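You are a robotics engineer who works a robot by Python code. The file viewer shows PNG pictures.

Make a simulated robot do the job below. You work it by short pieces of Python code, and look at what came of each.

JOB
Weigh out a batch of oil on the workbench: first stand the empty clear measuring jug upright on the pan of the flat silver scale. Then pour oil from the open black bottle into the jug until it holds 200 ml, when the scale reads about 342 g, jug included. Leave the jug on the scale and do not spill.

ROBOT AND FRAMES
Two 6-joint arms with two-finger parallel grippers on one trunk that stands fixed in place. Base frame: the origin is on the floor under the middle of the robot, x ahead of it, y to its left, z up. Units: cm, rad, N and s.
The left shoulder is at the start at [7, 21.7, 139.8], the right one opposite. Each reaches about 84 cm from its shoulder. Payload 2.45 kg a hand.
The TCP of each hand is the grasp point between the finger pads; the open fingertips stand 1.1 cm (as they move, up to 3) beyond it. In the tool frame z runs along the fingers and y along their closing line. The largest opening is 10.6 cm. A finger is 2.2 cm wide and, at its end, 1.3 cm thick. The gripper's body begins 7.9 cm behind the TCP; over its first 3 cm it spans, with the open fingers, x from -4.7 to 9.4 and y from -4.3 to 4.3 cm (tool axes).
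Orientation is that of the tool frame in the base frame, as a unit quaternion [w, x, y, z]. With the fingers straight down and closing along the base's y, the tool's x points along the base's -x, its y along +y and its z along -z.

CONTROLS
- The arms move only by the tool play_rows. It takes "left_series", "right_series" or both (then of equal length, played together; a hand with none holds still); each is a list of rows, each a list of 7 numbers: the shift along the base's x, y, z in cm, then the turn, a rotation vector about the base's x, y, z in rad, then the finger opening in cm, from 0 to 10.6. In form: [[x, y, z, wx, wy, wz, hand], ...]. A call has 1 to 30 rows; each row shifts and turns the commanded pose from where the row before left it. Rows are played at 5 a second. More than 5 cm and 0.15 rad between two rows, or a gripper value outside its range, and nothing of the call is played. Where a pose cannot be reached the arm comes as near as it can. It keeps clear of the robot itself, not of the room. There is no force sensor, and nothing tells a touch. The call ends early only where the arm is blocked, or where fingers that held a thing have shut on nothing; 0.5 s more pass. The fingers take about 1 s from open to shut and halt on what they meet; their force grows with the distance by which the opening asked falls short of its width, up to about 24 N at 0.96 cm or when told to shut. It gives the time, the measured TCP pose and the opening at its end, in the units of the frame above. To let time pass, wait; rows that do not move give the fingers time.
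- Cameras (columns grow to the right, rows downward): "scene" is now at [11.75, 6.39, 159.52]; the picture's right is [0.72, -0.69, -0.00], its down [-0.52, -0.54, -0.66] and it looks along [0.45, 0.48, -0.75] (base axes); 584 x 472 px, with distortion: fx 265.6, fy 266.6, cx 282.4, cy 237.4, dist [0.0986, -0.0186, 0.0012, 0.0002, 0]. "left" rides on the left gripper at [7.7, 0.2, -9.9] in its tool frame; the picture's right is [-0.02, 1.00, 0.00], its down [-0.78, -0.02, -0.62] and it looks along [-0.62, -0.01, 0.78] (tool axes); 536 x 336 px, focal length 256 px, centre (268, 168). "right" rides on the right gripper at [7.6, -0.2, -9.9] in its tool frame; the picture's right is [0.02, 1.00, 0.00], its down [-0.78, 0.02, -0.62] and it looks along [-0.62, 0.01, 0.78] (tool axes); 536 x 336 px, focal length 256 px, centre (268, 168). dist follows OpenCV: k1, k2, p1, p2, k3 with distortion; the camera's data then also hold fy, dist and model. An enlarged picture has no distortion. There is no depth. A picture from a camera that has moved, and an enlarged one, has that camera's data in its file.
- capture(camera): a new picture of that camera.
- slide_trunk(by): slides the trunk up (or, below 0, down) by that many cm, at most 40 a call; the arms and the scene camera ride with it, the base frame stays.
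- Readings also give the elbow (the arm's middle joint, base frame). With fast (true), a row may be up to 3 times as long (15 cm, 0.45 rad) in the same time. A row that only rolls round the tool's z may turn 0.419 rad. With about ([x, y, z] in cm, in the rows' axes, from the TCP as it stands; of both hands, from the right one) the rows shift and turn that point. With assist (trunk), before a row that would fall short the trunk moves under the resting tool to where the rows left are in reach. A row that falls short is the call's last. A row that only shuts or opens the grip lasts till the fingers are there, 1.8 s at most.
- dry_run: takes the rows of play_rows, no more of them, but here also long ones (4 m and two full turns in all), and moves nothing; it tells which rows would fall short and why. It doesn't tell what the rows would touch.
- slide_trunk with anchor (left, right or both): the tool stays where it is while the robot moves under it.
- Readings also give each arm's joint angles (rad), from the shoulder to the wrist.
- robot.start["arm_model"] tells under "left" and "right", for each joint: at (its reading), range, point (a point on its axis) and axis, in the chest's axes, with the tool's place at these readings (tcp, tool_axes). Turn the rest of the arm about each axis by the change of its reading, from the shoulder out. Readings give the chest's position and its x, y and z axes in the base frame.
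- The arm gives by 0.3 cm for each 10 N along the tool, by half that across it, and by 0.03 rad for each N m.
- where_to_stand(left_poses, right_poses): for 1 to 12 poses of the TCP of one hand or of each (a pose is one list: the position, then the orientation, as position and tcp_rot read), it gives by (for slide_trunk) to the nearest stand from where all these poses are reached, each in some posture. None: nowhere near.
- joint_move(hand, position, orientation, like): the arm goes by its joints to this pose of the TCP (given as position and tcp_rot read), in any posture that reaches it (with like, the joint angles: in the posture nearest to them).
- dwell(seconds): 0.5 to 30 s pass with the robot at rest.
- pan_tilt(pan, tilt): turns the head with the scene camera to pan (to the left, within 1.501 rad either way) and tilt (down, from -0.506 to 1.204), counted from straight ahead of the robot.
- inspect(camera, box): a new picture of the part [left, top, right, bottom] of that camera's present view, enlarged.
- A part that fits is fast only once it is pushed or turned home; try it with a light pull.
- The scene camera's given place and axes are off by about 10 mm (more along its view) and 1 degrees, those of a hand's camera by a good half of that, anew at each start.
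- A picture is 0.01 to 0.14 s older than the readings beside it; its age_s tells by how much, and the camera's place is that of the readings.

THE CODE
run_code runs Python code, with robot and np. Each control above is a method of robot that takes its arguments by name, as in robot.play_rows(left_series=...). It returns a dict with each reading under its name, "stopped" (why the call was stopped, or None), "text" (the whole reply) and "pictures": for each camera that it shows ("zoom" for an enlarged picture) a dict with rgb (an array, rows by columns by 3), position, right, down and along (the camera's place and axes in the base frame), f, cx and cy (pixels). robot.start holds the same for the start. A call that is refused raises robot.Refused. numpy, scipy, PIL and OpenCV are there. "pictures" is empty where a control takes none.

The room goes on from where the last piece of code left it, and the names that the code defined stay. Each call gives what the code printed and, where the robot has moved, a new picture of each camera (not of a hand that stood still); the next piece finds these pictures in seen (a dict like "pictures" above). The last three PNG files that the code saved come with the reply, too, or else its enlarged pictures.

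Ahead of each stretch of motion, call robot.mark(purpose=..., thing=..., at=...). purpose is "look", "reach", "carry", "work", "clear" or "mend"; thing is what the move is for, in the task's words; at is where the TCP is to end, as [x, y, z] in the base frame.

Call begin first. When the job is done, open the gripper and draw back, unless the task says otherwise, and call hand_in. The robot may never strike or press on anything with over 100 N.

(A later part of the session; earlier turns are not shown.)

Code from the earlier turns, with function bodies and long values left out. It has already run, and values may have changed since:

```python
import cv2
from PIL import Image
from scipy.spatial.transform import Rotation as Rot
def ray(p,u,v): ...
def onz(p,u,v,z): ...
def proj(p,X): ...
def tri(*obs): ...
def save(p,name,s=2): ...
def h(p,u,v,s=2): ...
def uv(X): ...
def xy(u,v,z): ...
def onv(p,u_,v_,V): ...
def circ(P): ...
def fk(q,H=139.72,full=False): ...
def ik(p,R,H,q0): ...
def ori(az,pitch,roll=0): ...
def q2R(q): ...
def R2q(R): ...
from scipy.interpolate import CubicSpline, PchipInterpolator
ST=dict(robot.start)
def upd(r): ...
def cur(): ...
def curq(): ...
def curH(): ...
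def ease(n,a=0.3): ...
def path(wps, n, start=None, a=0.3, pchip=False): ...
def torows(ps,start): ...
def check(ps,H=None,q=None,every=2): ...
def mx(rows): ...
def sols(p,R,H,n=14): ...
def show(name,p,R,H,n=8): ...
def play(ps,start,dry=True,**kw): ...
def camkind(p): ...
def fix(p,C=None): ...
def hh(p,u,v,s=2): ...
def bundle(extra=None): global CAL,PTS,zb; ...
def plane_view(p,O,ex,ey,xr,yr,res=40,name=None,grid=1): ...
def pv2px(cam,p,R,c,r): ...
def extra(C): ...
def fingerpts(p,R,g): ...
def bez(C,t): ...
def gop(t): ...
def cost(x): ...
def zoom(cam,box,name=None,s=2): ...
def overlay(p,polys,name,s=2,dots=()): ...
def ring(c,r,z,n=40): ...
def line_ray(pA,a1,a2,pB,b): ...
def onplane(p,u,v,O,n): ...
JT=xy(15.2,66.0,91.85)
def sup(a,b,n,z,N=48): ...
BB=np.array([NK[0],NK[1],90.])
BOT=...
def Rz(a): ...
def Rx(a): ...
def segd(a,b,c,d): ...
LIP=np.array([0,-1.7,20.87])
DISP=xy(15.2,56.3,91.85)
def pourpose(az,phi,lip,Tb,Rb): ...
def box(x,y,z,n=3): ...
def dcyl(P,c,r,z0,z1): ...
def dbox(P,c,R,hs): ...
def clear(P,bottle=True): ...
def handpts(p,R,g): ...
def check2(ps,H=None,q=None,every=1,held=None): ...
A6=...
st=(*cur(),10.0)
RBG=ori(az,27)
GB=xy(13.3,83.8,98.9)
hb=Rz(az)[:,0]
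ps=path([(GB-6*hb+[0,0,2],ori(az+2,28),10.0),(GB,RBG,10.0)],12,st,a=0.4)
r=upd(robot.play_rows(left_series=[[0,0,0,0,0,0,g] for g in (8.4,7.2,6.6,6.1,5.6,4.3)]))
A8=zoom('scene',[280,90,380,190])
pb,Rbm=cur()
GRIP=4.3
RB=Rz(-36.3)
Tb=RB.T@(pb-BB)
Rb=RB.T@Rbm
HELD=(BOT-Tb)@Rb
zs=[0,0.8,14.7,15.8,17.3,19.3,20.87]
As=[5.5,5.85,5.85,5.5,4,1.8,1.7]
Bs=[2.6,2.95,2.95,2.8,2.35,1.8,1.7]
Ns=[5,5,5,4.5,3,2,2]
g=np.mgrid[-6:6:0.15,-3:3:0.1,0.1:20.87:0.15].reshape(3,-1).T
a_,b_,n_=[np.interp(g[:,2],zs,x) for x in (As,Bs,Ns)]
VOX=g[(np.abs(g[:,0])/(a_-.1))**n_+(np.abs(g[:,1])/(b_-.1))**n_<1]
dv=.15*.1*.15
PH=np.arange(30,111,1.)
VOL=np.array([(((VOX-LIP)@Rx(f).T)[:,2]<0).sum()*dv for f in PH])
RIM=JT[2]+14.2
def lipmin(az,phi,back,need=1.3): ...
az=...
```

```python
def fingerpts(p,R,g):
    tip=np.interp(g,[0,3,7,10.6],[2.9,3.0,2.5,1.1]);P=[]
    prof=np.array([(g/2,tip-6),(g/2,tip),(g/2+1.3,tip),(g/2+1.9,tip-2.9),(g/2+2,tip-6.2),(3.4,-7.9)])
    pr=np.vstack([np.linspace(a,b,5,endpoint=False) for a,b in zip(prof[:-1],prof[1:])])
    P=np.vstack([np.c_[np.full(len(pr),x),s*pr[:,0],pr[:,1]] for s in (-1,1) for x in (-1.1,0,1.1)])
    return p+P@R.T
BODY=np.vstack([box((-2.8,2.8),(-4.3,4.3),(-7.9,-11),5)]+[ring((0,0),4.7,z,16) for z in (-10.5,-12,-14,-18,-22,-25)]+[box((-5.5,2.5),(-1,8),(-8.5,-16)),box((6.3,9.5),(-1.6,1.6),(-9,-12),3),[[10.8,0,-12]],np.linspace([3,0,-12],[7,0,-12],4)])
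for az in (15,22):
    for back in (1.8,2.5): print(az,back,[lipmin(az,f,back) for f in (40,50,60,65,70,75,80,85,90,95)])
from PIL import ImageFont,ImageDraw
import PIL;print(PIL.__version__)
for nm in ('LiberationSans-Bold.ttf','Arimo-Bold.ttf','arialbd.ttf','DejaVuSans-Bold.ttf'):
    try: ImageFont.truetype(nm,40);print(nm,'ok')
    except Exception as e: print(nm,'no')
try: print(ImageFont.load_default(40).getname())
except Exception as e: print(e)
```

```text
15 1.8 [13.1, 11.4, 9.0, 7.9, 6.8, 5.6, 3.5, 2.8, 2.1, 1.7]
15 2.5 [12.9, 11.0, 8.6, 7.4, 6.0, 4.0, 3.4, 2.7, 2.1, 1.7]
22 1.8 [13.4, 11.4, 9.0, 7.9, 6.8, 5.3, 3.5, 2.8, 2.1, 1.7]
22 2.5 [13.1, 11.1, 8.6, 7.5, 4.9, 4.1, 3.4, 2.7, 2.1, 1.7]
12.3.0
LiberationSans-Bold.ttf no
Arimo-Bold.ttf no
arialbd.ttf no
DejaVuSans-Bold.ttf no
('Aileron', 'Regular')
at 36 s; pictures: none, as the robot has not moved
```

```python
import time
def dispimg(p):
    res=40;xs=np.arange(11.8,18.6,1/res);ys=np.arange(58.2,54.6,-1/res);X,Y=np.meshgrid(xs,ys)
    Hm=cv2.getPerspectiveTransform(np.float32([[0,0],[272,0],[272,144],[0,144]]),np.float32(proj(fix(p),[xy(11.8,58.2,91.85),xy(18.6,58.2,91.85),xy(18.6,54.6,91.85),xy(11.8,54.6,91.85)])))
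    return cv2.warpPerspective(np.asarray(p['rgb']).astype(np.uint8),Hm,(272,144),flags=cv2.INTER_CUBIC|cv2.WARP_INVERSE_MAP)
def norm(a): a=cv2.GaussianBlur(cv2.resize(a.astype(np.float32),(20,28),interpolation=cv2.INTER_AREA),(0,0),1.0);a=a-a.mean();return a/np.linalg.norm(a)
TPL=[];ft=ImageFont.load_default(120)
for d in range(10):
    im=Image.new('L',(160,180),0);ImageDraw.Draw(im).text((30,10),str(d),font=ft,fill=255,stroke_width=4,stroke_fill=255);TPL.append((d,norm(np.array(im.crop(im.getbbox())))))
def glyphs(p):
    im=dispimg(p);gch=cv2.GaussianBlur(im[...,1].astype(np.float32),(0,0),1.0)
    gm=cv2.GaussianBlur(im[...,1].astype(np.float32)-im[...,0],(0,0),2)>9
    bg=np.median(gch[gm]);lo=np.percentile(gch,2);ink=np.clip((bg-gch)/(bg-lo),0,1)
    n,lab,stt,cen=cv2.connectedComponentsWithStats((ink>0.6).astype(np.uint8))
    B=sorted([s for s in stt[1:] if 35<s[3]<85 and s[4]>250],key=lambda s:s[0]);G=[]
    for s in B:
        k=max(1,int(round(s[2]/40)))
        for j in range(k): G.append(ink[s[1]:s[1]+s[3],s[0]+j*s[2]//k:s[0]+(j+1)*s[2]//k])
    return im,G
def ocr(p):
    im,G=glyphs(p)
    if len(G)!=4: return None,0,im
    val=0;conf=1
    for gl in G[:3]:
        a=norm(gl);sc=[(float((a*t).sum()),d) for d,t in TPL];b=max(sc);val=val*10+b[1];conf=min(conf,b[0])
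    return val,round(conf,2),im
def dispbox(cam,w=26):
    c=proj(fix(cam),DISP)[0];return [c[0]-w,c[1]-w*.8,c[0]+w,c[1]+w*.8]
Sx=seen['scene'];Sx['_k']=0
D1=zoom('scene',dispbox(Sx));ims=[]
for p in (A6,D1):
    t0=time.time();v,c,im=ocr(p);print(v,c,time.time()-t0,[g_.shape for g_ in glyphs(p)[1]]);ims.append(im)
    for gl in glyphs(p)[1][:3]: print(sorted([(round(float((norm(gl)*t).sum()),2),d) for d,t in TPL])[::-1][:3])
Image.fromarray(np.hstack(ims)).save('disp.png')
r=robot.inspect(camera='scene',box=[int(x) for x in dispbox(Sx)]);print(r.keys(),r['text'])
```

```text
260 0.33 0.007731437683105469 [(54, 35), (55, 37), (55, 36), (57, 38)]
[(0.33, 2), (0.32, 7), (-0.01, 3)]
[(0.81, 6), (0.77, 5), (0.73, 8)]
[(0.95, 0), (0.69, 9), (0.69, 6)]
260 0.36 0.0022423267364501953 [(55, 36), (56, 38), (55, 37), (58, 39)]
[(0.36, 2), (0.29, 7), (-0.01, 3)]
[(0.86, 6), (0.83, 5), (0.75, 8)]
[(0.97, 0), (0.73, 9), (0.73, 6)]
dict_keys(['stopped', 'text', '11.35 times; it has an f, cx and cy of its own', 'pictures']) 11.35 times; it has an f, cx and cy of its own
at 36 s; pictures: disp.png
```

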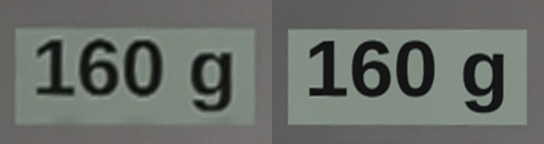

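```python
TPL=[(d,t) for d,t in TPL if d!=1]+[(d,norm(gl)) for d,gl in zip((1,6,0),glyphs(D1)[1])]
def holes(gl):
    n,lab,stt,cen=cv2.connectedComponentsWithStats(np.pad((gl<0.55).astype(np.uint8),2,constant_values=1),connectivity=4)
    return [(cen[i][1]-2)/gl.shape[0] for i in range(1,n) if i!=lab[0,0] and stt[i][4]>15]
def ocr(p):
    try: im,G=glyphs(p)
    except Exception: return None,0,dispimg(p)
    if len(G)!=4: return None,0,im
    val=0;conf=1
    for gl in G[:3]:
        hs=holes(gl);cand={0:(1,2,3,5,7),1:(0,4,6,9),2:(8,)}.get(len(hs),range(10))
        a=norm(gl);b=max((float((a*t).sum())-(0 if d in cand else 0.25),d) for d,t in TPL);val=val*10+b[1];conf=min(conf,b[0])
    return val,round(conf,2),im
print(ocr(A6)[:2],ocr(D1)[:2])
AZP=20
HP=PchipInterpolator([35,45,55,65,70,75,80,85,90,95,110],[14.5,12.5,10.3,8.0,6.8,5.4,4.2,3.3,2.7,2.3,2.0])
def pp_(phi):
    lip=np.r_[JT[:2],RIM+float(HP(phi))]+Rz(AZP)@[0,np.interp(phi,[35,50,65,80],[4.5,2.8,2.3,1.9]),0]
    p,R,o,Rw=pourpose(AZP,phi,lip,Tb,Rb);return p,R,GRIP
LIFT=16.0;H2=curH()+LIFT
stL=(pb+[0,0,LIFT],Rbm,GRIP)
def bp(u,v,z,az,phi): return xy(u,v,z),Rz(az)@Rx(phi)@Rb,GRIP
print(uv(pp_(45)[0]))
ps=path([bp(12.5,79.5,116,-16,7),bp(9.5,74.5,115.5,6,23),pp_(45)],18,stL,a=0.35)
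q=check2(ps,H2,held=HELD);print(mx(torows(ps,stL)))
q=check2([pp_(f) for f in range(50,101,5)],H2,q,held=HELD)
```

```text
(160, 0.98) (160, 1.0)
[  2.345  69.76  111.339]
0 [ 13.2  83.7 114.8] q [ 0.95  0.73  0.53  1.47 -1.29 -1.38] e 0.0 g 4.3 {}
1 [ 13.1  83.2 115. ] q [ 0.82  0.76  0.72  1.52 -1.23 -1.28] e 0.0 g 4.3 {}
2 [ 13.1  82.5 115.2] q [ 0.67  0.8   0.92  1.55 -1.13 -1.15] e 0.0 g 4.3 {}
3 [ 12.9  81.6 115.5] q [ 0.53  0.85  1.12  1.55 -1.   -1.  ] e 0.0 g 4.3 {}
4 [ 12.8  80.5 115.8] q [ 0.38  0.91  1.3   1.49 -0.85 -0.82] e 0.0 g 4.3 {'lamp': 4.8}
5 [ 12.5  79.4 116. ] q [ 0.26  0.97  1.47  1.35 -0.72 -0.59] e 0.0 g 4.3 {'lamp': 4.1}
6 [ 12.1  78.3 116.2] q [ 0.15  1.03  1.61  1.12 -0.63 -0.29] e 0.0 g 4.3 {'jug': 4.8, 'lamp': 4.1}
7 [ 11.5  77.1 116.2] q [ 0.06  1.07  1.73  0.82 -0.62  0.03] e 0.0 g 4.3 {'jug': 4.3, 'lamp': 4.2}
8 [ 10.9  76.1 116. ] q [-0.    1.1   1.83  0.55 -0.67  0.29] e 0.0 g 4.3 {'jug': 4.1, 'lamp': 4.5}
9 [ 10.   75.  115.7] q [-0.05  1.1   1.91  0.35 -0.76  0.45] e 0.0 g 4.3 {'jug': 4.1, 'hdl': 3.9}
10 [  9.   74.  115.2] q [-0.09  1.08  1.97  0.19 -0.85  0.53] e 0.0 g 4.3 {'jug': 4.4, 'hdl': 2.8}
11 [  7.8  73.1 114.6] q [-0.13  1.06  2.02  0.07 -0.94  0.57] e 0.0 g 4.3 {'jug': 4.7, 'hdl': 2.0}
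12 [  6.4  72.2 113.8] q [-0.18  1.04  2.05 -0.03 -1.01  0.58] e 0.0 g 4.3 {'jug': 4.4, 'hdl': 2.3}
13 [  5.1  71.4 113.1] q [-0.22  1.02  2.08 -0.13 -1.07  0.58] e 0.0 g 4.3 {'jug': 4.0, 'hdl': 2.4}
14 [  4.   70.7 112.4] q [-0.26  1.    2.09 -0.2  -1.11  0.57] e 0.0 g 4.3 {'jug': 4.0, 'hdl': 2.8}
15 [  3.1  70.2 111.8] q [-0.29  0.98  2.1  -0.26 -1.14  0.56] e 0.0 g 4.3 {'jug': 4.1, 'hdl': 2.1}
16 [  2.5  69.9 111.5] q [-0.3   0.96  2.11 -0.3  -1.15  0.56] e 0.0 g 4.3 {'jug': 4.1, 'hdl': 1.8}
17 [  2.3  69.8 111.3] q [-0.31  0.96  2.11 -0.31 -1.16  0.55] e 0.0 g 4.3 {'jug': 4.1, 'hdl': 1.8}
(np.float64(1.77), np.float64(0.106))
0 [  2.3  69.8 111.1] q [-0.29  0.87  2.09 -0.39 -1.15  0.43] e 0.0 g 4.3 {'jug': 4.1, 'hdl': 1.7}
1 [  2.   69.9 111. ] q [-0.28  0.82  2.08 -0.47 -1.14  0.35] e 0.0 g 4.3 {'jug': 4.3, 'hdl': 1.7}
2 [  1.8  70.  110.8] q [-0.27  0.77  2.06 -0.54 -1.13  0.27] e 0.0 g 4.3 {'jug': 4.6, 'hdl': 1.7}
3 [  1.6  70.1 110.7] q [-0.27  0.72  2.04 -0.62 -1.11  0.2 ] e 0.0 g 4.3 {'jug': 4.3, 'hdl': 1.5}
4 [  1.5  70.1 110.5] q [-0.27  0.67  2.01 -0.7  -1.09  0.13] e 0.0 g 4.3 {'jug': 3.7, 'hdl': 1.4}
5 [  1.5  70.2 110.1] q [-0.26  0.63  1.99 -0.79 -1.06  0.07] e 0.0 g 4.3 {'jug': 3.0, 'hdl': 1.4}
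6 [  1.5  70.1 110. ] q [-0.26  0.58  1.96 -0.87 -1.03  0.02] e 0.0 g 4.3 {'jug': 2.2, 'hdl': 1.6}
7 [  1.6  70.1 110.2] q [-0.25  0.56  1.94 -0.94 -1.01 -0.03] e 0.0 g 4.3 {'jug': 1.9, 'hdl': 1.8}
8 [  1.7  70.1 110.6] q [-0.25  0.54  1.93 -1.01 -1.   -0.08] e 0.0 g 4.3 {'jug': 1.8, 'hdl': 1.9}
9 [  1.9  70.  111.3] q [-0.25  0.53  1.93 -1.06 -0.99 -0.13] e 0.0 g 4.3 {'jug': 1.9, 'hdl': 2.1}
10 [  2.1  69.9 112.1] q [-0.24  0.52  1.93 -1.11 -0.98 -0.19] e 0.0 g 4.3 {'jug': 2.0, 'hdl': 2.4}
at 36 s; pictures: none, as the robot has not moved
```

```python
robot.mark(purpose='carry',thing='open black bottle',at=pp_(45)[0].round(1).tolist())
r=upd(robot.slide_trunk(by=LIFT));print(r['text'])
S9=robot.capture(camera='scene')['pictures']['scene'];S9['_k']=0
p,R=cur();print(Rot.from_matrix(R@Rbm.T).as_rotvec());c=proj(fix(S9),p)[0]
A9=zoom('scene',[c[0]-50,c[1]-62,c[0]+60,c[1]+45])
overlay(A9,[p+HELD[-96:]@R.T,p+HELD[:96]@R.T],'a9.png')
```

```text
clock: 39.1
left_position: [68.89, 50.11, 114.51]
left_tcp_rot: [0.495, 0.268, 0.81, -0.165]
left_gripper_width: 5.71
left_joint angles: [0.979, 0.728, 0.0, 0.494, 1.456, -1.309, -1.407]
left_elbow: [27.03, 41.47, 126.61]
right_position: [64.3, -21.36, 112.09]
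right_tcp_rot: [-0.002, 0.0, 1.0, -0.002]
right_gripper_width: 10.61
right_joint angles: [0.979, 0.002, 0.0, 1.047, 0.002, -2.025, 0.0]
right_elbow: [33.43, -21.71, 122.68]
trunk travel left (down, up): [-83.9, 10.1]
chest position: [0.64, 0.27, 136.73]
chest axes: [[1.0, 0.0, -0.0051], [0.0, 1.0, -0.0019], [0.0051, 0.0019, 1.0]]
head pan, tilt: [0.81, 0.852]
[ 0.001  0.006 -0.006]
at 39 s; pictures: scene, right, left, a9.png
```

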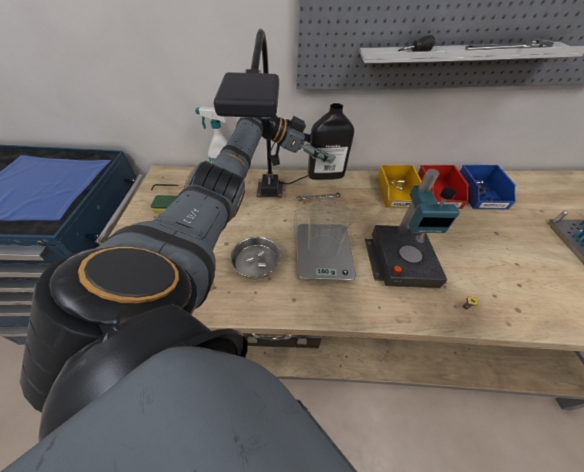

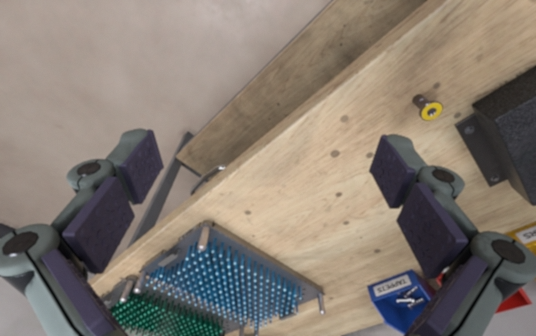

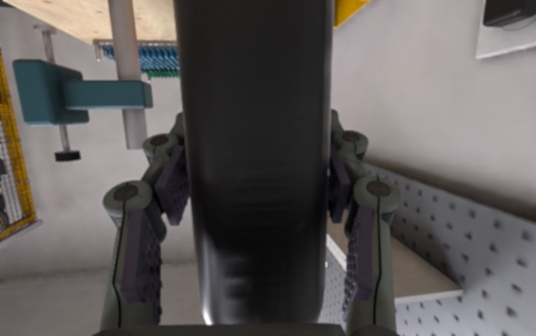

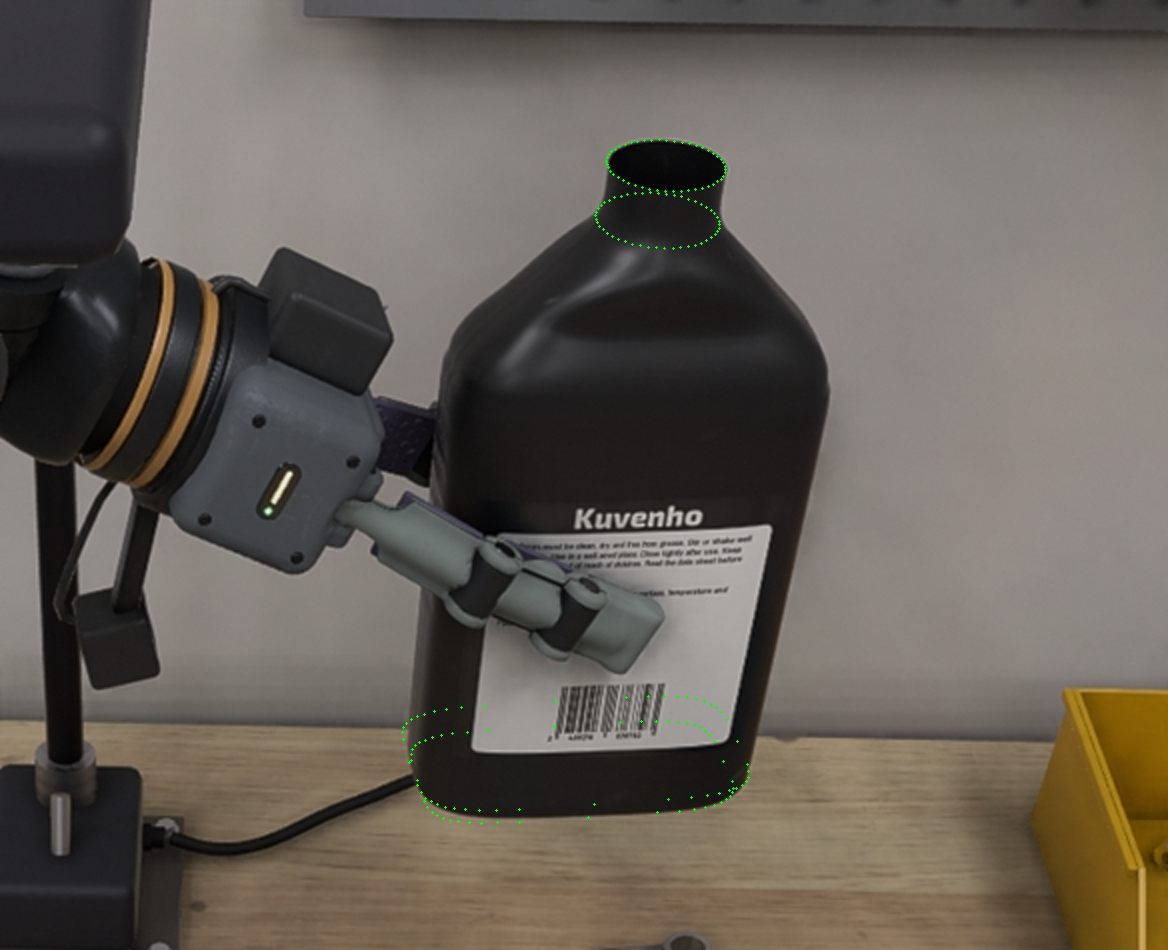

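```python
stL=(*cur(),GRIP)
PHI=48.0
ps=path([bp(12.3,79.7,116.2,-16,7),bp(8.8,75,116,6,23),pp_(PHI)],22,stL,a=0.4)
q=check2(ps,held=HELD,every=3)
r=play(ps,stL)
def look(name='pour.png'):
    global SP
    SP=robot.capture(camera='scene')['pictures']['scene'];SP['_k']=0
    p,R=cur();A=zoom('scene',[235,125,395,290])
    lip=p+R@((LIP-Tb)@Rb);print('lip rel jug',(lip-JT-[0,0,14.2]).round(2),'tilt',np.degrees(np.arccos((R@Rb.T)[2,2])).round(2))
    overlay(A,[(p+HELD[-48:]@R.T)[::2],ring(JT,5.86,RIM)],name,dots=[[np.r_[lip[:2],RIM]]]);return A
A10=look();DB=dispbox(SP);print(ocr(zoom('scene',DB))[:2])
```

```text
0 [ 13.3  84.  114.6] q [ 1.06  0.71  0.38  1.41 -1.31 -1.46] e 0.0 g 4.3 {'lamp': 3.3}
3 [ 13.1  82.7 115.1] q [ 0.68  0.8   0.92  1.54 -1.13 -1.14] e 0.0 g 4.3 {}
6 [ 12.4  80.1 116.1] q [ 0.31  0.95  1.4   1.43 -0.78 -0.69] e 0.0 g 4.3 {'lamp': 4.0}
9 [ 10.9  77.2 116.5] q [ 0.03  1.12  1.75  0.79 -0.6   0.11] e 0.0 g 4.3 {'jug': 4.9, 'lamp': 3.8}
12 [  8.4  74.6 115.8] q [-0.11  1.17  1.96  0.23 -0.82  0.59] e 0.0 g 4.3 {'hdl': 3.5}
15 [  5.5  72.2 113.9] q [-0.21  1.08  2.06 -0.06 -1.03  0.6 ] e 0.0 g 4.3 {'jug': 4.7, 'hdl': 2.9}
18 [  3.2  70.4 112. ] q [-0.27  0.96  2.1  -0.27 -1.14  0.52] e 0.0 g 4.3 {'jug': 4.1, 'hdl': 2.2}
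21 [  2.3  69.8 111.2] q [-0.29  0.91  2.1  -0.35 -1.16  0.48] e 0.0 g 4.3 {'jug': 4.1, 'hdl': 1.7}
stopped None t 43.8 pos [ 50.66  47.55 111.34] err [-0.32 -0.14  0.12] rot err [ 0.003 -0.005  0.   ] grip 5.71 q [-0.314  0.922  2.124 -0.365 -1.173  0.501]
lip rel jug [-1.38  2.68 11.98] tilt 48.06
(160, 0.98)
at 44 s; pictures: scene, left, pour.png
```

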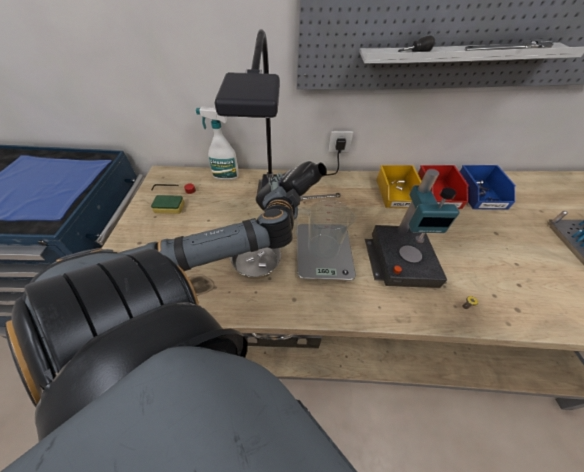

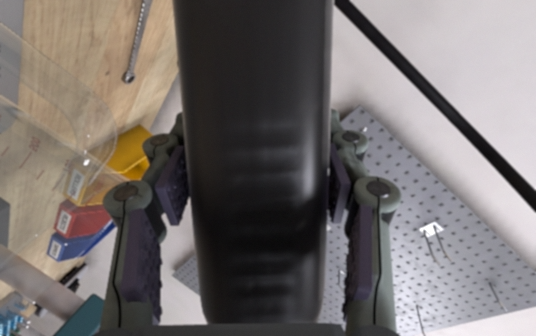

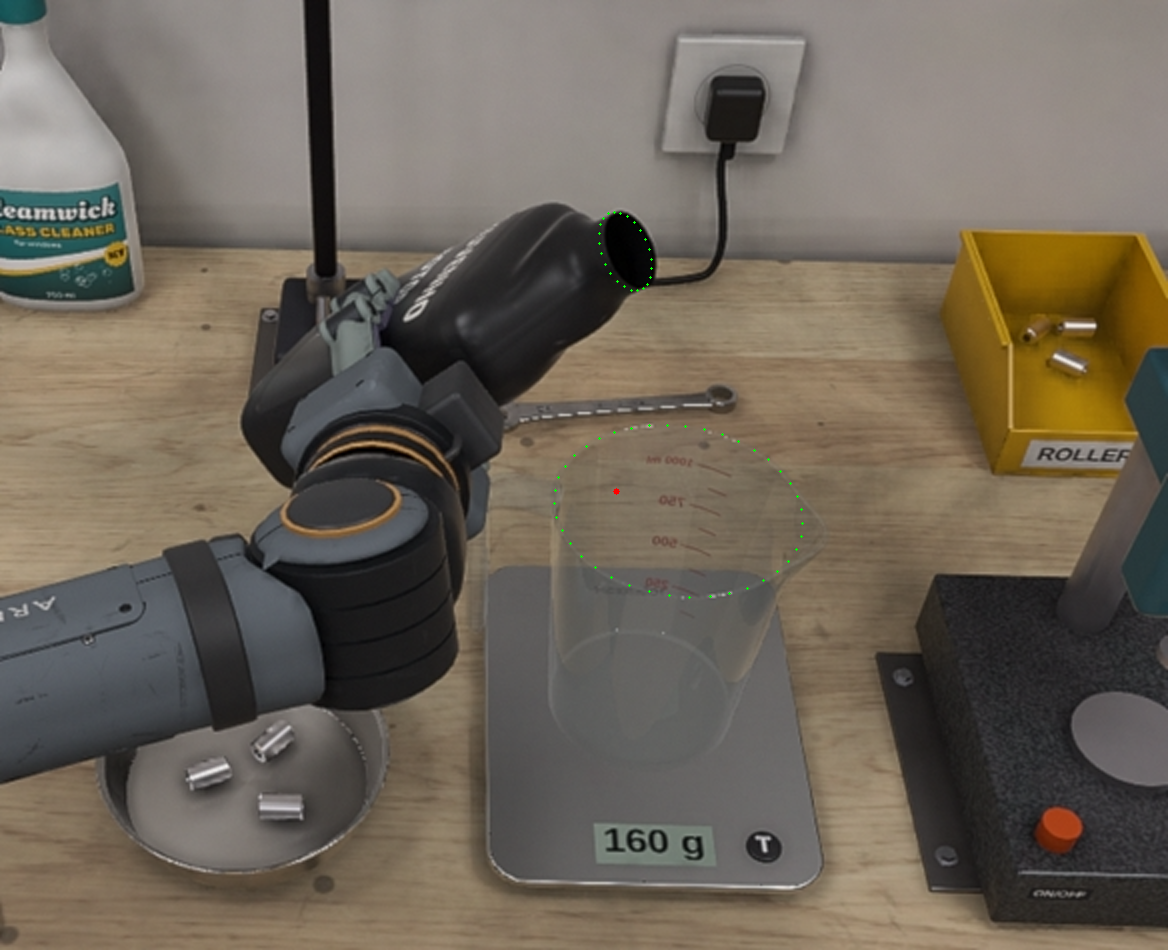

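```python
LOG=[]
def read(tag=''):
    p=zoom('scene',[280,168,380,284]);v,c,im=ocr(p);LOG.append(dict(t=ST['clock'],phi=PHI,v=v,c=c,p=p));
    R=cur()[1];print('t %.1f phi %.1f meas %.1f w %s c %.2f %s'%(ST['clock'],PHI,np.degrees(np.arccos((R@Rb.T)[2,2])),v,c,tag));return v
def tilt(to,n,corr=(0,0,0)):
    global PHI
    rows=np.array(torows([pp_(f) for f in np.linspace(PHI,to,n+1)[1:]],pp_(PHI)));rows[:,:3]+=np.array(corr)/n
    r=upd(robot.play_rows(left_series=rows.tolist()));PHI=to
    if r['stopped']: print('STOPPED',r['stopped'])
    return r
def sheet(L,name='sheet.png',cols=4):
    ims=[np.asarray(l['p']['rgb']).astype(np.uint8)[:,130:450].copy() for l in L]
    for im,l in zip(ims,L): cv2.putText(im,'%.1fs %.1f %s'%(l['t'],l['phi'],l['v']),(3,470),0,0.55,(255,255,0),2)
    while len(ims)%cols: ims.append(ims[0]*0)
    Image.fromarray(np.vstack([np.hstack(ims[i:i+cols]) for i in range(0,len(ims),cols)])).save(name)
robot.mark(purpose='work',thing='oil from the open black bottle into the jug',at=pp_(82)[0].round(1).tolist())
read()
tilt(63,9,(0.3,0.1,0));v=read()
for to,n in ((69,5),(73,4)):
    if v is None or v>162: break
    tilt(to,n);v=read()
sheet(LOG[-4:]);A10=look()
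```

```text
t 43.8 phi 48.0 meas 48.1 w 160 c 0.96 
t 46.1 phi 63.0 meas 63.3 w 160 c 0.97 
t 47.7 phi 69.0 meas 69.0 w 160 c 0.96 
t 48.9 phi 73.0 meas 73.0 w 160 c 0.96 
lip rel jug [-0.75  1.88  6.25] tilt 73.05
at 49 s; pictures: scene, left, sheet.png, pour.png
```

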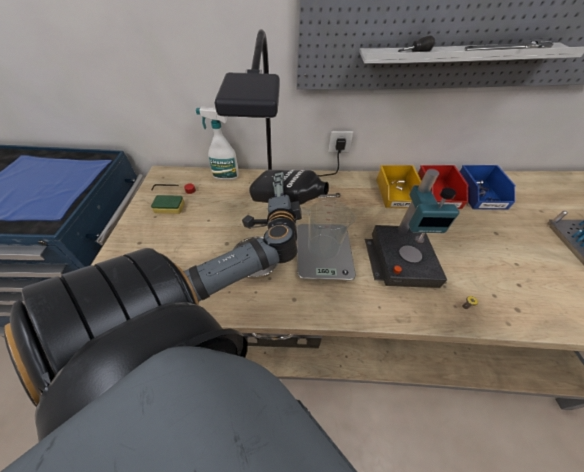

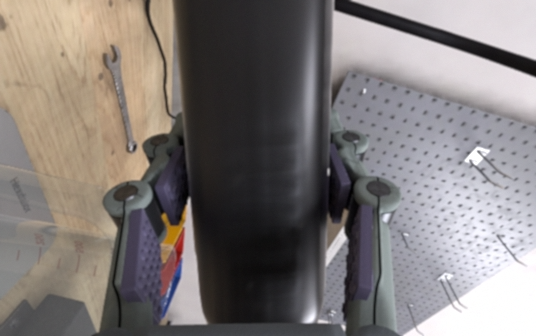

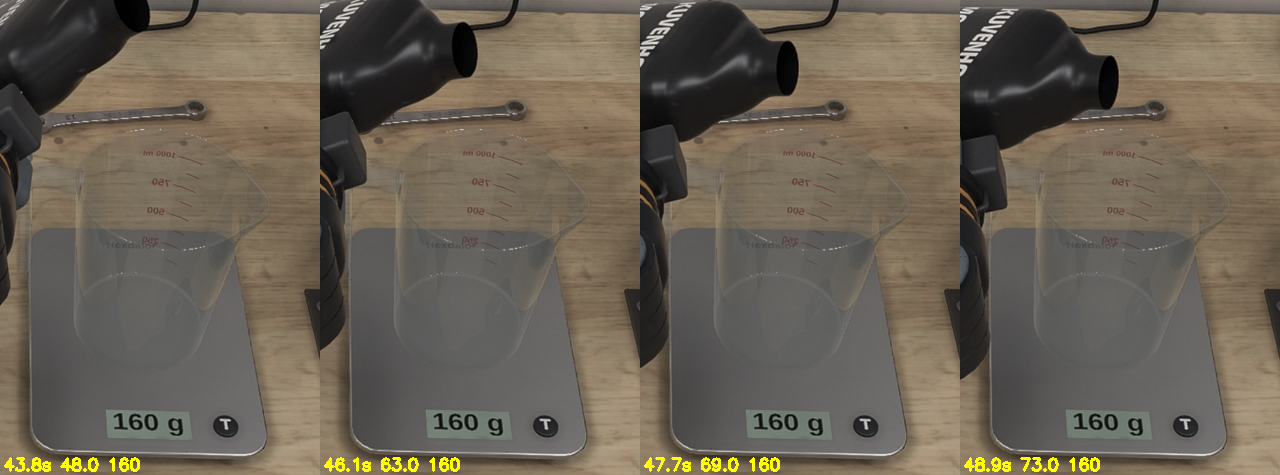

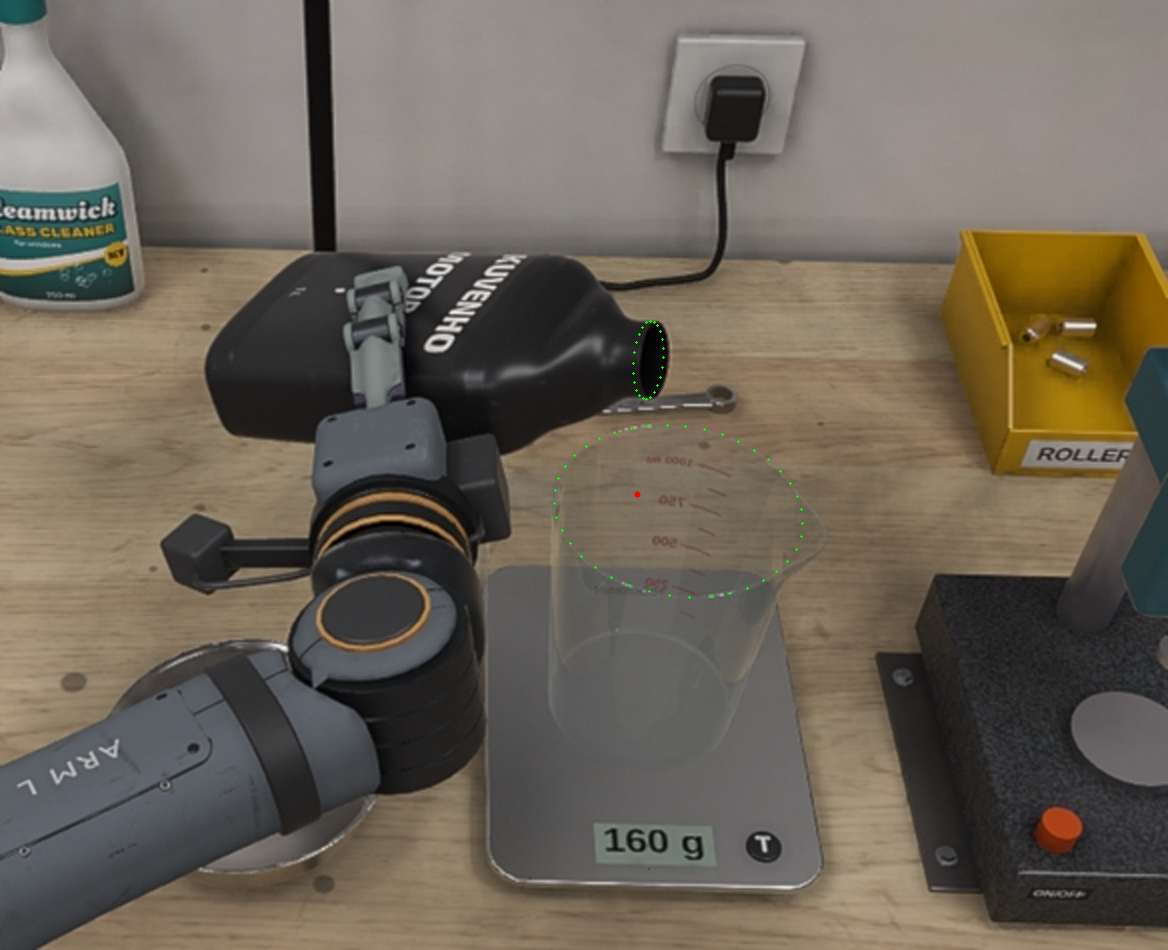

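```python
n0=len(LOG);v=160
while PHI<92 and v is not None and v<162:
    tilt(PHI+1.7,3);v=read()
for k in range(2):
    upd(robot.dwell(seconds=0.5));v0=v;v=read('hold')
    if v is None or v0 is None or v-v0>14 or v>240:
        tilt(PHI-4,1);read('back');break
sheet(LOG[-8:])
```

```text
t 49.7 phi 74.7 meas 74.7 w 160 c 0.96 
t 50.5 phi 76.4 meas 76.5 w 160 c 0.97 
t 51.2 phi 78.1 meas 78.1 w 160 c 0.95 
t 52.2 phi 79.8 meas 80.2 w 160 c 0.96 
t 53.3 phi 81.5 meas 81.6 w 160 c 0.95 
t 54.6 phi 83.2 meas 83.3 w 160 c 0.97 
t 55.8 phi 84.9 meas 85.0 w 160 c 0.96 
t 57.0 phi 86.6 meas 86.7 w 160 c 0.95 
t 58.3 phi 88.3 meas 88.5 w 166 c 0.95 
t 59.0 phi 88.3 meas 88.5 w 175 c 0.78 hold
t 59.7 phi 88.3 meas 88.5 w 182 c 0.80 hold
at 60 s; pictures: scene, left, sheet.png
```

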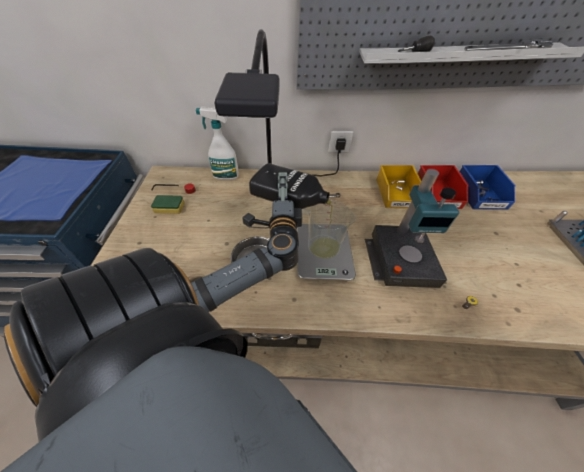

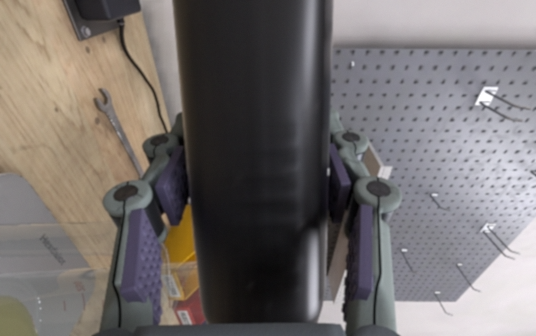

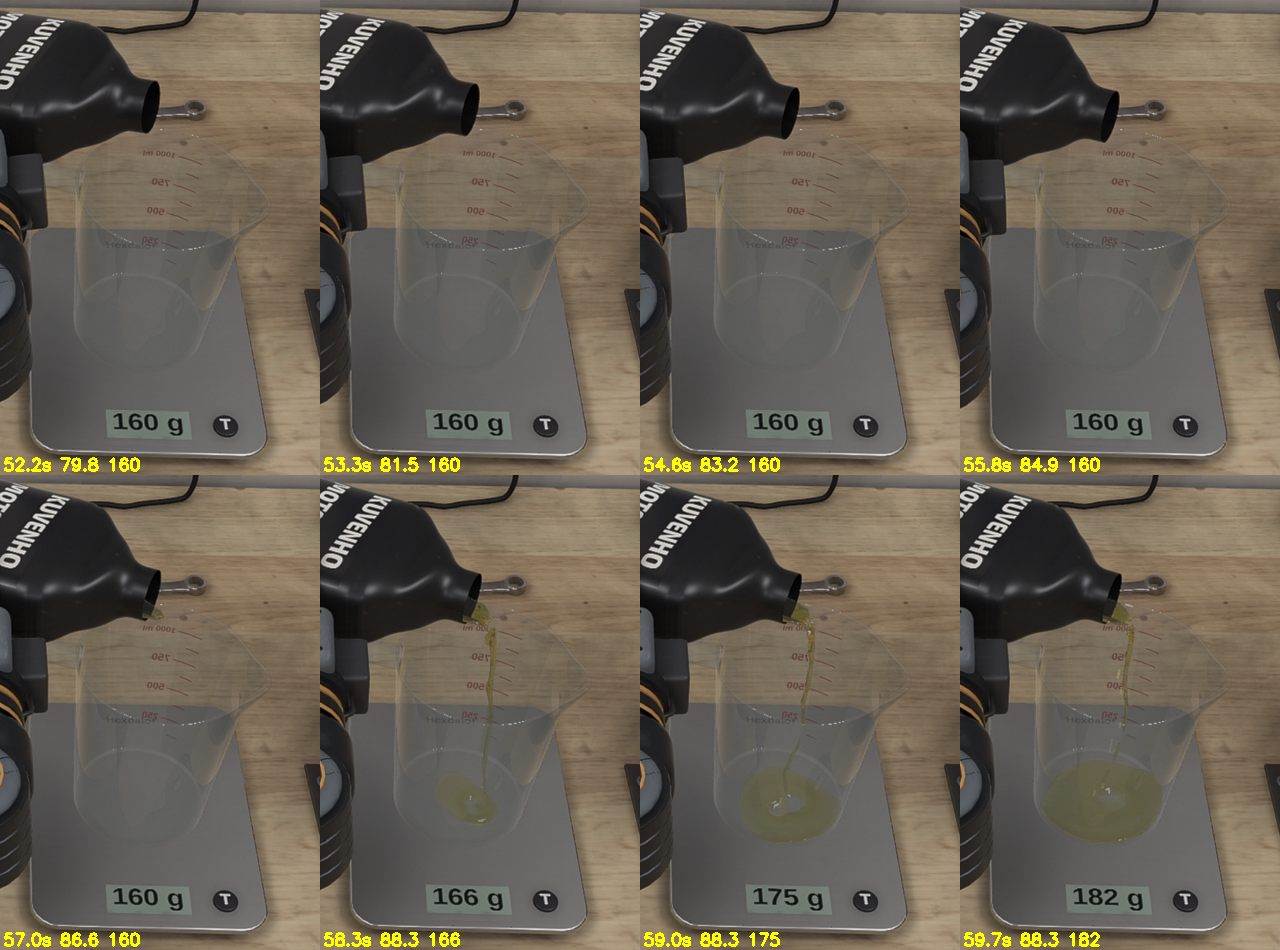

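```python
for l,ds in ((LOG[-2],(1,7,5)),(LOG[-1],(1,8,2))):
    TPL+=[(d,norm(gl)) for d,gl in zip(ds,glyphs(l['p'])[1])]
n0=len(LOG);hist=[];bad=0;rate=8.0;why='loops';last_tilt=-9
try:
    upd(robot.dwell(seconds=0.5))
    for it in range(70):
        v=read('rate %.1f'%rate);t=ST['clock']
        if v is None or (hist and not -3<=v-hist[-1][1]<=35):
            bad+=1
            if bad>=2: why='unreadable';break
            continue
        bad=0;hist.append((t,v))
        if len(hist)>=2:
            hh_=np.array(hist[-3:]);rate=max(0,np.polyfit(hh_[:,0],hh_[:,1],1)[0])
        if v+0.9*rate>=342: why='target';break
        if v+2.0*rate>=342:
            for k in range(14):
                v=read('fast')
                if v is None or v+0.85*rate>=341.5: break
            why='target fast';break
        want=np.clip((342-v)/6,2.5,11)
        if len(hist)>=2 and rate<want and t-last_tilt>0.6 and PHI<100:
            tilt(PHI+float(np.clip(0.2*(want-rate)+0.25,0.3,0.9)),2);last_tilt=ST['clock']
        else: upd(robot.dwell(seconds=0.5))
finally:
    fs=[PHI-d for d in (4,9,14,18,20)]
    r=upd(robot.play_rows(left_series=torows([pp_(f) for f in fs],pp_(PHI))));PHIMAX=PHI;PHI=fs[-1]
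print(why);read('back');upd(robot.dwell(seconds=1.0));read('settled')
L=LOG[n0:];sheet([L[i] for i in np.linspace(0,len(L)-4,5).astype(int)]+L[-3:])
```

```text
t 63.7 phi 88.3 meas 88.5 w 208 c 0.93 rate 8.0
t 64.4 phi 88.3 meas 88.5 w 211 c 0.99 rate 8.0
t 65.2 phi 89.2 meas 89.2 w 214 c 0.85 rate 4.3
t 66.0 phi 89.2 meas 89.3 w 222 c 0.96 rate 4.0
t 67.0 phi 90.1 meas 90.2 w 228 c 0.96 rate 6.9
t 67.6 phi 90.1 meas 90.2 w 237 c 0.82 rate 7.7
t 68.3 phi 90.1 meas 90.2 w 246 c 0.88 rate 9.0
t 69.0 phi 90.1 meas 90.2 w 251 c 0.98 rate 13.8
t 69.9 phi 90.6 meas 90.8 w 259 c 0.78 rate 10.0
t 70.6 phi 90.6 meas 90.9 w 267 c 0.97 rate 8.2
t 71.3 phi 91.0 meas 90.9 w 273 c 0.79 rate 9.9
t 72.0 phi 91.0 meas 90.9 w 280 c 0.99 rate 10.0
t 73.7 phi 91.5 meas 91.6 w 297 c 0.83 rate 9.3
t 74.3 phi 91.5 meas 91.5 w 303 c 0.76 rate 10.0
t 75.0 phi 91.5 meas 91.5 w 309 c 0.76 rate 10.0
t 75.7 phi 91.5 meas 91.5 w 315 c 0.77 rate 9.2
t 76.4 phi 91.5 meas 91.5 w 318 c 0.76 rate 8.6
t 77.1 phi 91.5 meas 91.5 w 322 c 0.77 rate 6.4
t 77.7 phi 91.5 meas 91.5 w 326 c 0.77 rate 5.0
t 78.5 phi 91.5 meas 91.5 w 330 c 0.77 rate 6.1
t 79.2 phi 91.5 meas 91.5 w 333 c 0.77 rate 5.7
t 79.2 phi 91.5 meas 91.5 w 333 c 0.76 fast
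t 79.2 phi 91.5 meas 91.5 w 333 c 0.76 fast
t 79.2 phi 91.5 meas 91.5 w 334 c 0.77 fast
t 79.2 phi 91.5 meas 91.5 w 334 c 0.77 fast
t 79.2 phi 91.5 meas 91.5 w 334 c 0.77 fast
t 79.2 phi 91.5 meas 91.5 w 335 c 0.77 fast
t 79.2 phi 91.5 meas 91.5 w 336 c 0.77 fast
t 79.2 phi 91.5 meas 91.5 w 336 c 0.77 fast
t 79.2 phi 91.5 meas 91.5 w 336 c 0.77 fast
t 79.2 phi 91.5 meas 91.5 w 337 c 0.77 fast
t 79.2 phi 91.5 meas 91.5 w 337 c 0.77 fast
t 79.2 phi 91.5 meas 91.5 w 337 c 0.77 fast
t 79.2 phi 91.5 meas 91.5 w 337 c 0.77 fast
t 79.2 phi 91.5 meas 91.5 w 338 c 0.77 fast
target fast
t 82.1 phi 71.5 meas 71.6 w 336 c 0.77 back
t 83.2 phi 71.5 meas 71.8 w 336 c 0.77 settled
at 83 s; pictures: scene, left, sheet.png
```

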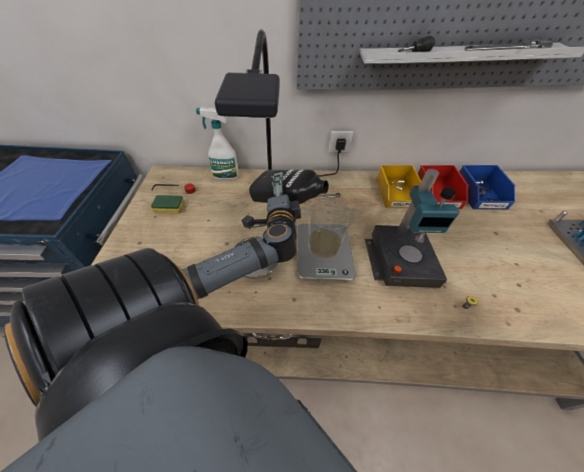

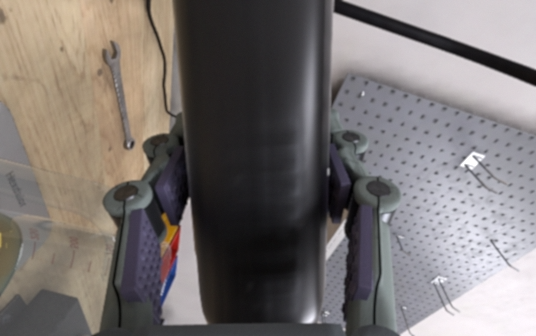

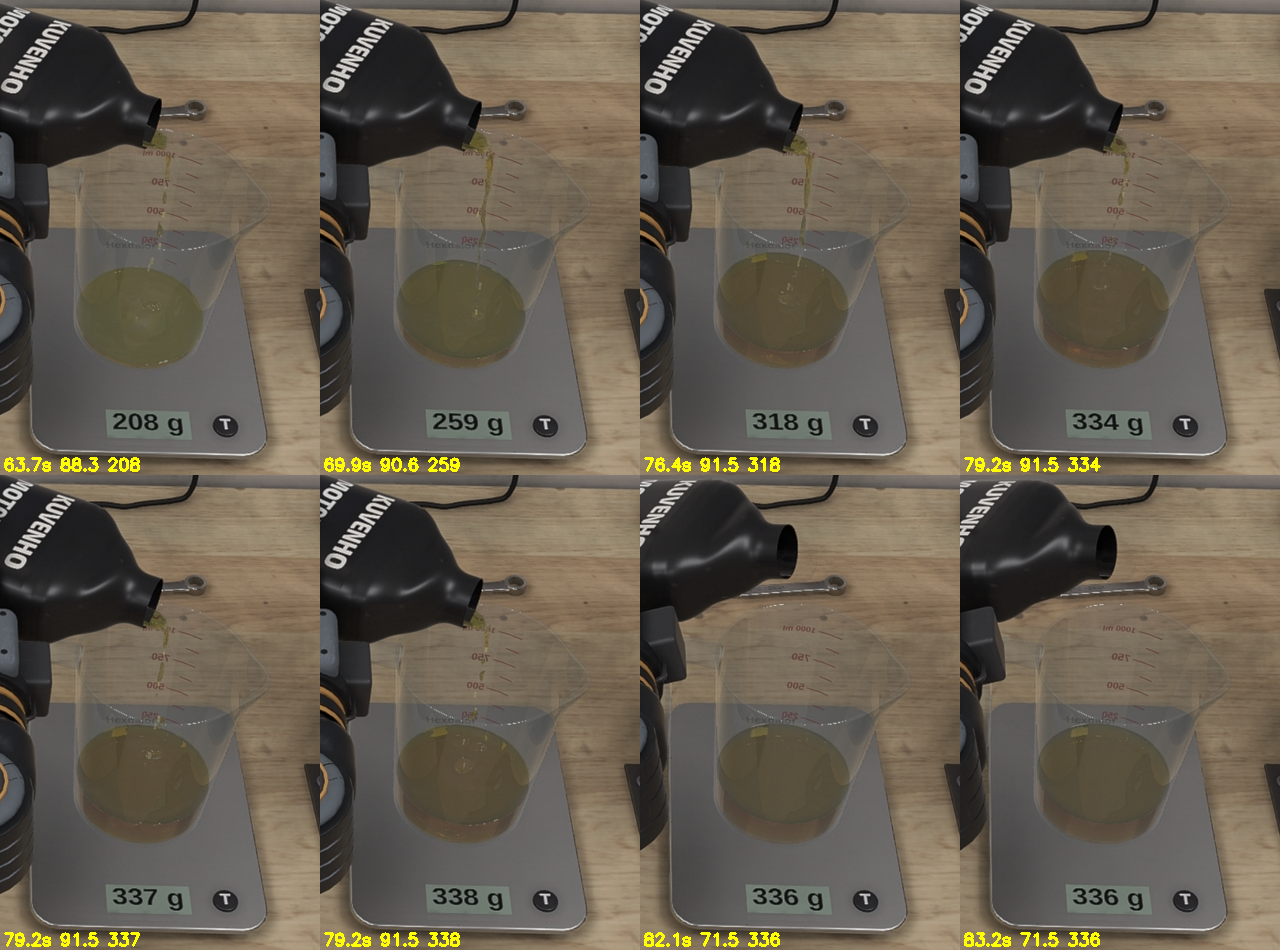

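```python
TPL+=[(d,norm(gl)) for d,gl in zip((3,3,6),glyphs(LOG[-1]['p'])[1])]
l=[x for x in LOG if x['v']==334][-1];TPL+=[(4,norm(glyphs(l['p'])[1][2]))]
l=[x for x in LOG if x['v']==259][-1];TPL+=[(9,norm(glyphs(l['p'])[1][2]))]
n0=len(LOG)
fs=[73.5,77,80.5,83.5,86,88,89.5,90.5,91.1,91.5]
try:
    r=upd(robot.play_rows(left_series=torows([pp_(f) for f in fs],pp_(PHI))));PHI=fs[-1]
    for k in range(60):
        v=read('fast')
        if v is None or v>=344: break
finally:
    fs=[PHI-d for d in (4,9,14,18,20)]
    r=upd(robot.play_rows(left_series=torows([pp_(f) for f in fs],pp_(PHI))));PHI=fs[-1]
read('back');upd(robot.dwell(seconds=0.7));read('settled')
L=LOG[n0:];sheet([L[i] for i in np.linspace(0,len(L)-4,5).astype(int)]+L[-3:])
```

```text
t 85.6 phi 91.5 meas 91.7 w 336 c 0.99 fast
t 85.6 phi 91.5 meas 91.7 w 336 c 0.98 fast
t 85.6 phi 91.5 meas 91.7 w 336 c 0.99 fast
t 85.6 phi 91.5 meas 91.7 w 337 c 0.98 fast
t 85.6 phi 91.5 meas 91.7 w 337 c 0.98 fast
t 85.6 phi 91.5 meas 91.7 w 337 c 0.98 fast
t 85.6 phi 91.5 meas 91.7 w 338 c 0.97 fast
t 85.6 phi 91.5 meas 91.7 w 338 c 0.97 fast
t 85.6 phi 91.5 meas 91.7 w 338 c 0.97 fast
t 85.6 phi 91.5 meas 91.7 w 339 c 0.99 fast
t 85.6 phi 91.5 meas 91.7 w 339 c 0.99 fast
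t 85.6 phi 91.5 meas 91.7 w 339 c 0.99 fast
t 85.6 phi 91.5 meas 91.7 w 340 c 0.98 fast
t 85.6 phi 91.5 meas 91.7 w 340 c 0.98 fast
t 85.6 phi 91.5 meas 91.7 w 341 c 0.98 fast
t 85.6 phi 91.5 meas 91.7 w 341 c 0.98 fast
t 85.6 phi 91.5 meas 91.7 w 341 c 0.98 fast
t 85.6 phi 91.5 meas 91.7 w 341 c 0.98 fast
t 85.6 phi 91.5 meas 91.7 w 342 c 0.98 fast
t 85.6 phi 91.5 meas 91.7 w 342 c 0.98 fast
t 85.6 phi 91.5 meas 91.7 w 342 c 0.98 fast
t 85.6 phi 91.5 meas 91.7 w 343 c 0.98 fast
t 85.6 phi 91.5 meas 91.7 w 343 c 0.98 fast
t 85.6 phi 91.5 meas 91.7 w 343 c 0.98 fast
t 85.6 phi 91.5 meas 91.7 w 343 c 0.97 fast
t 85.6 phi 91.5 meas 91.7 w 344 c 0.97 fast
t 89.8 phi 71.5 meas 71.8 w 346 c 0.98 back
t 90.6 phi 71.5 meas 71.8 w 346 c 0.97 settled
at 91 s; pictures: scene, sheet.png
```

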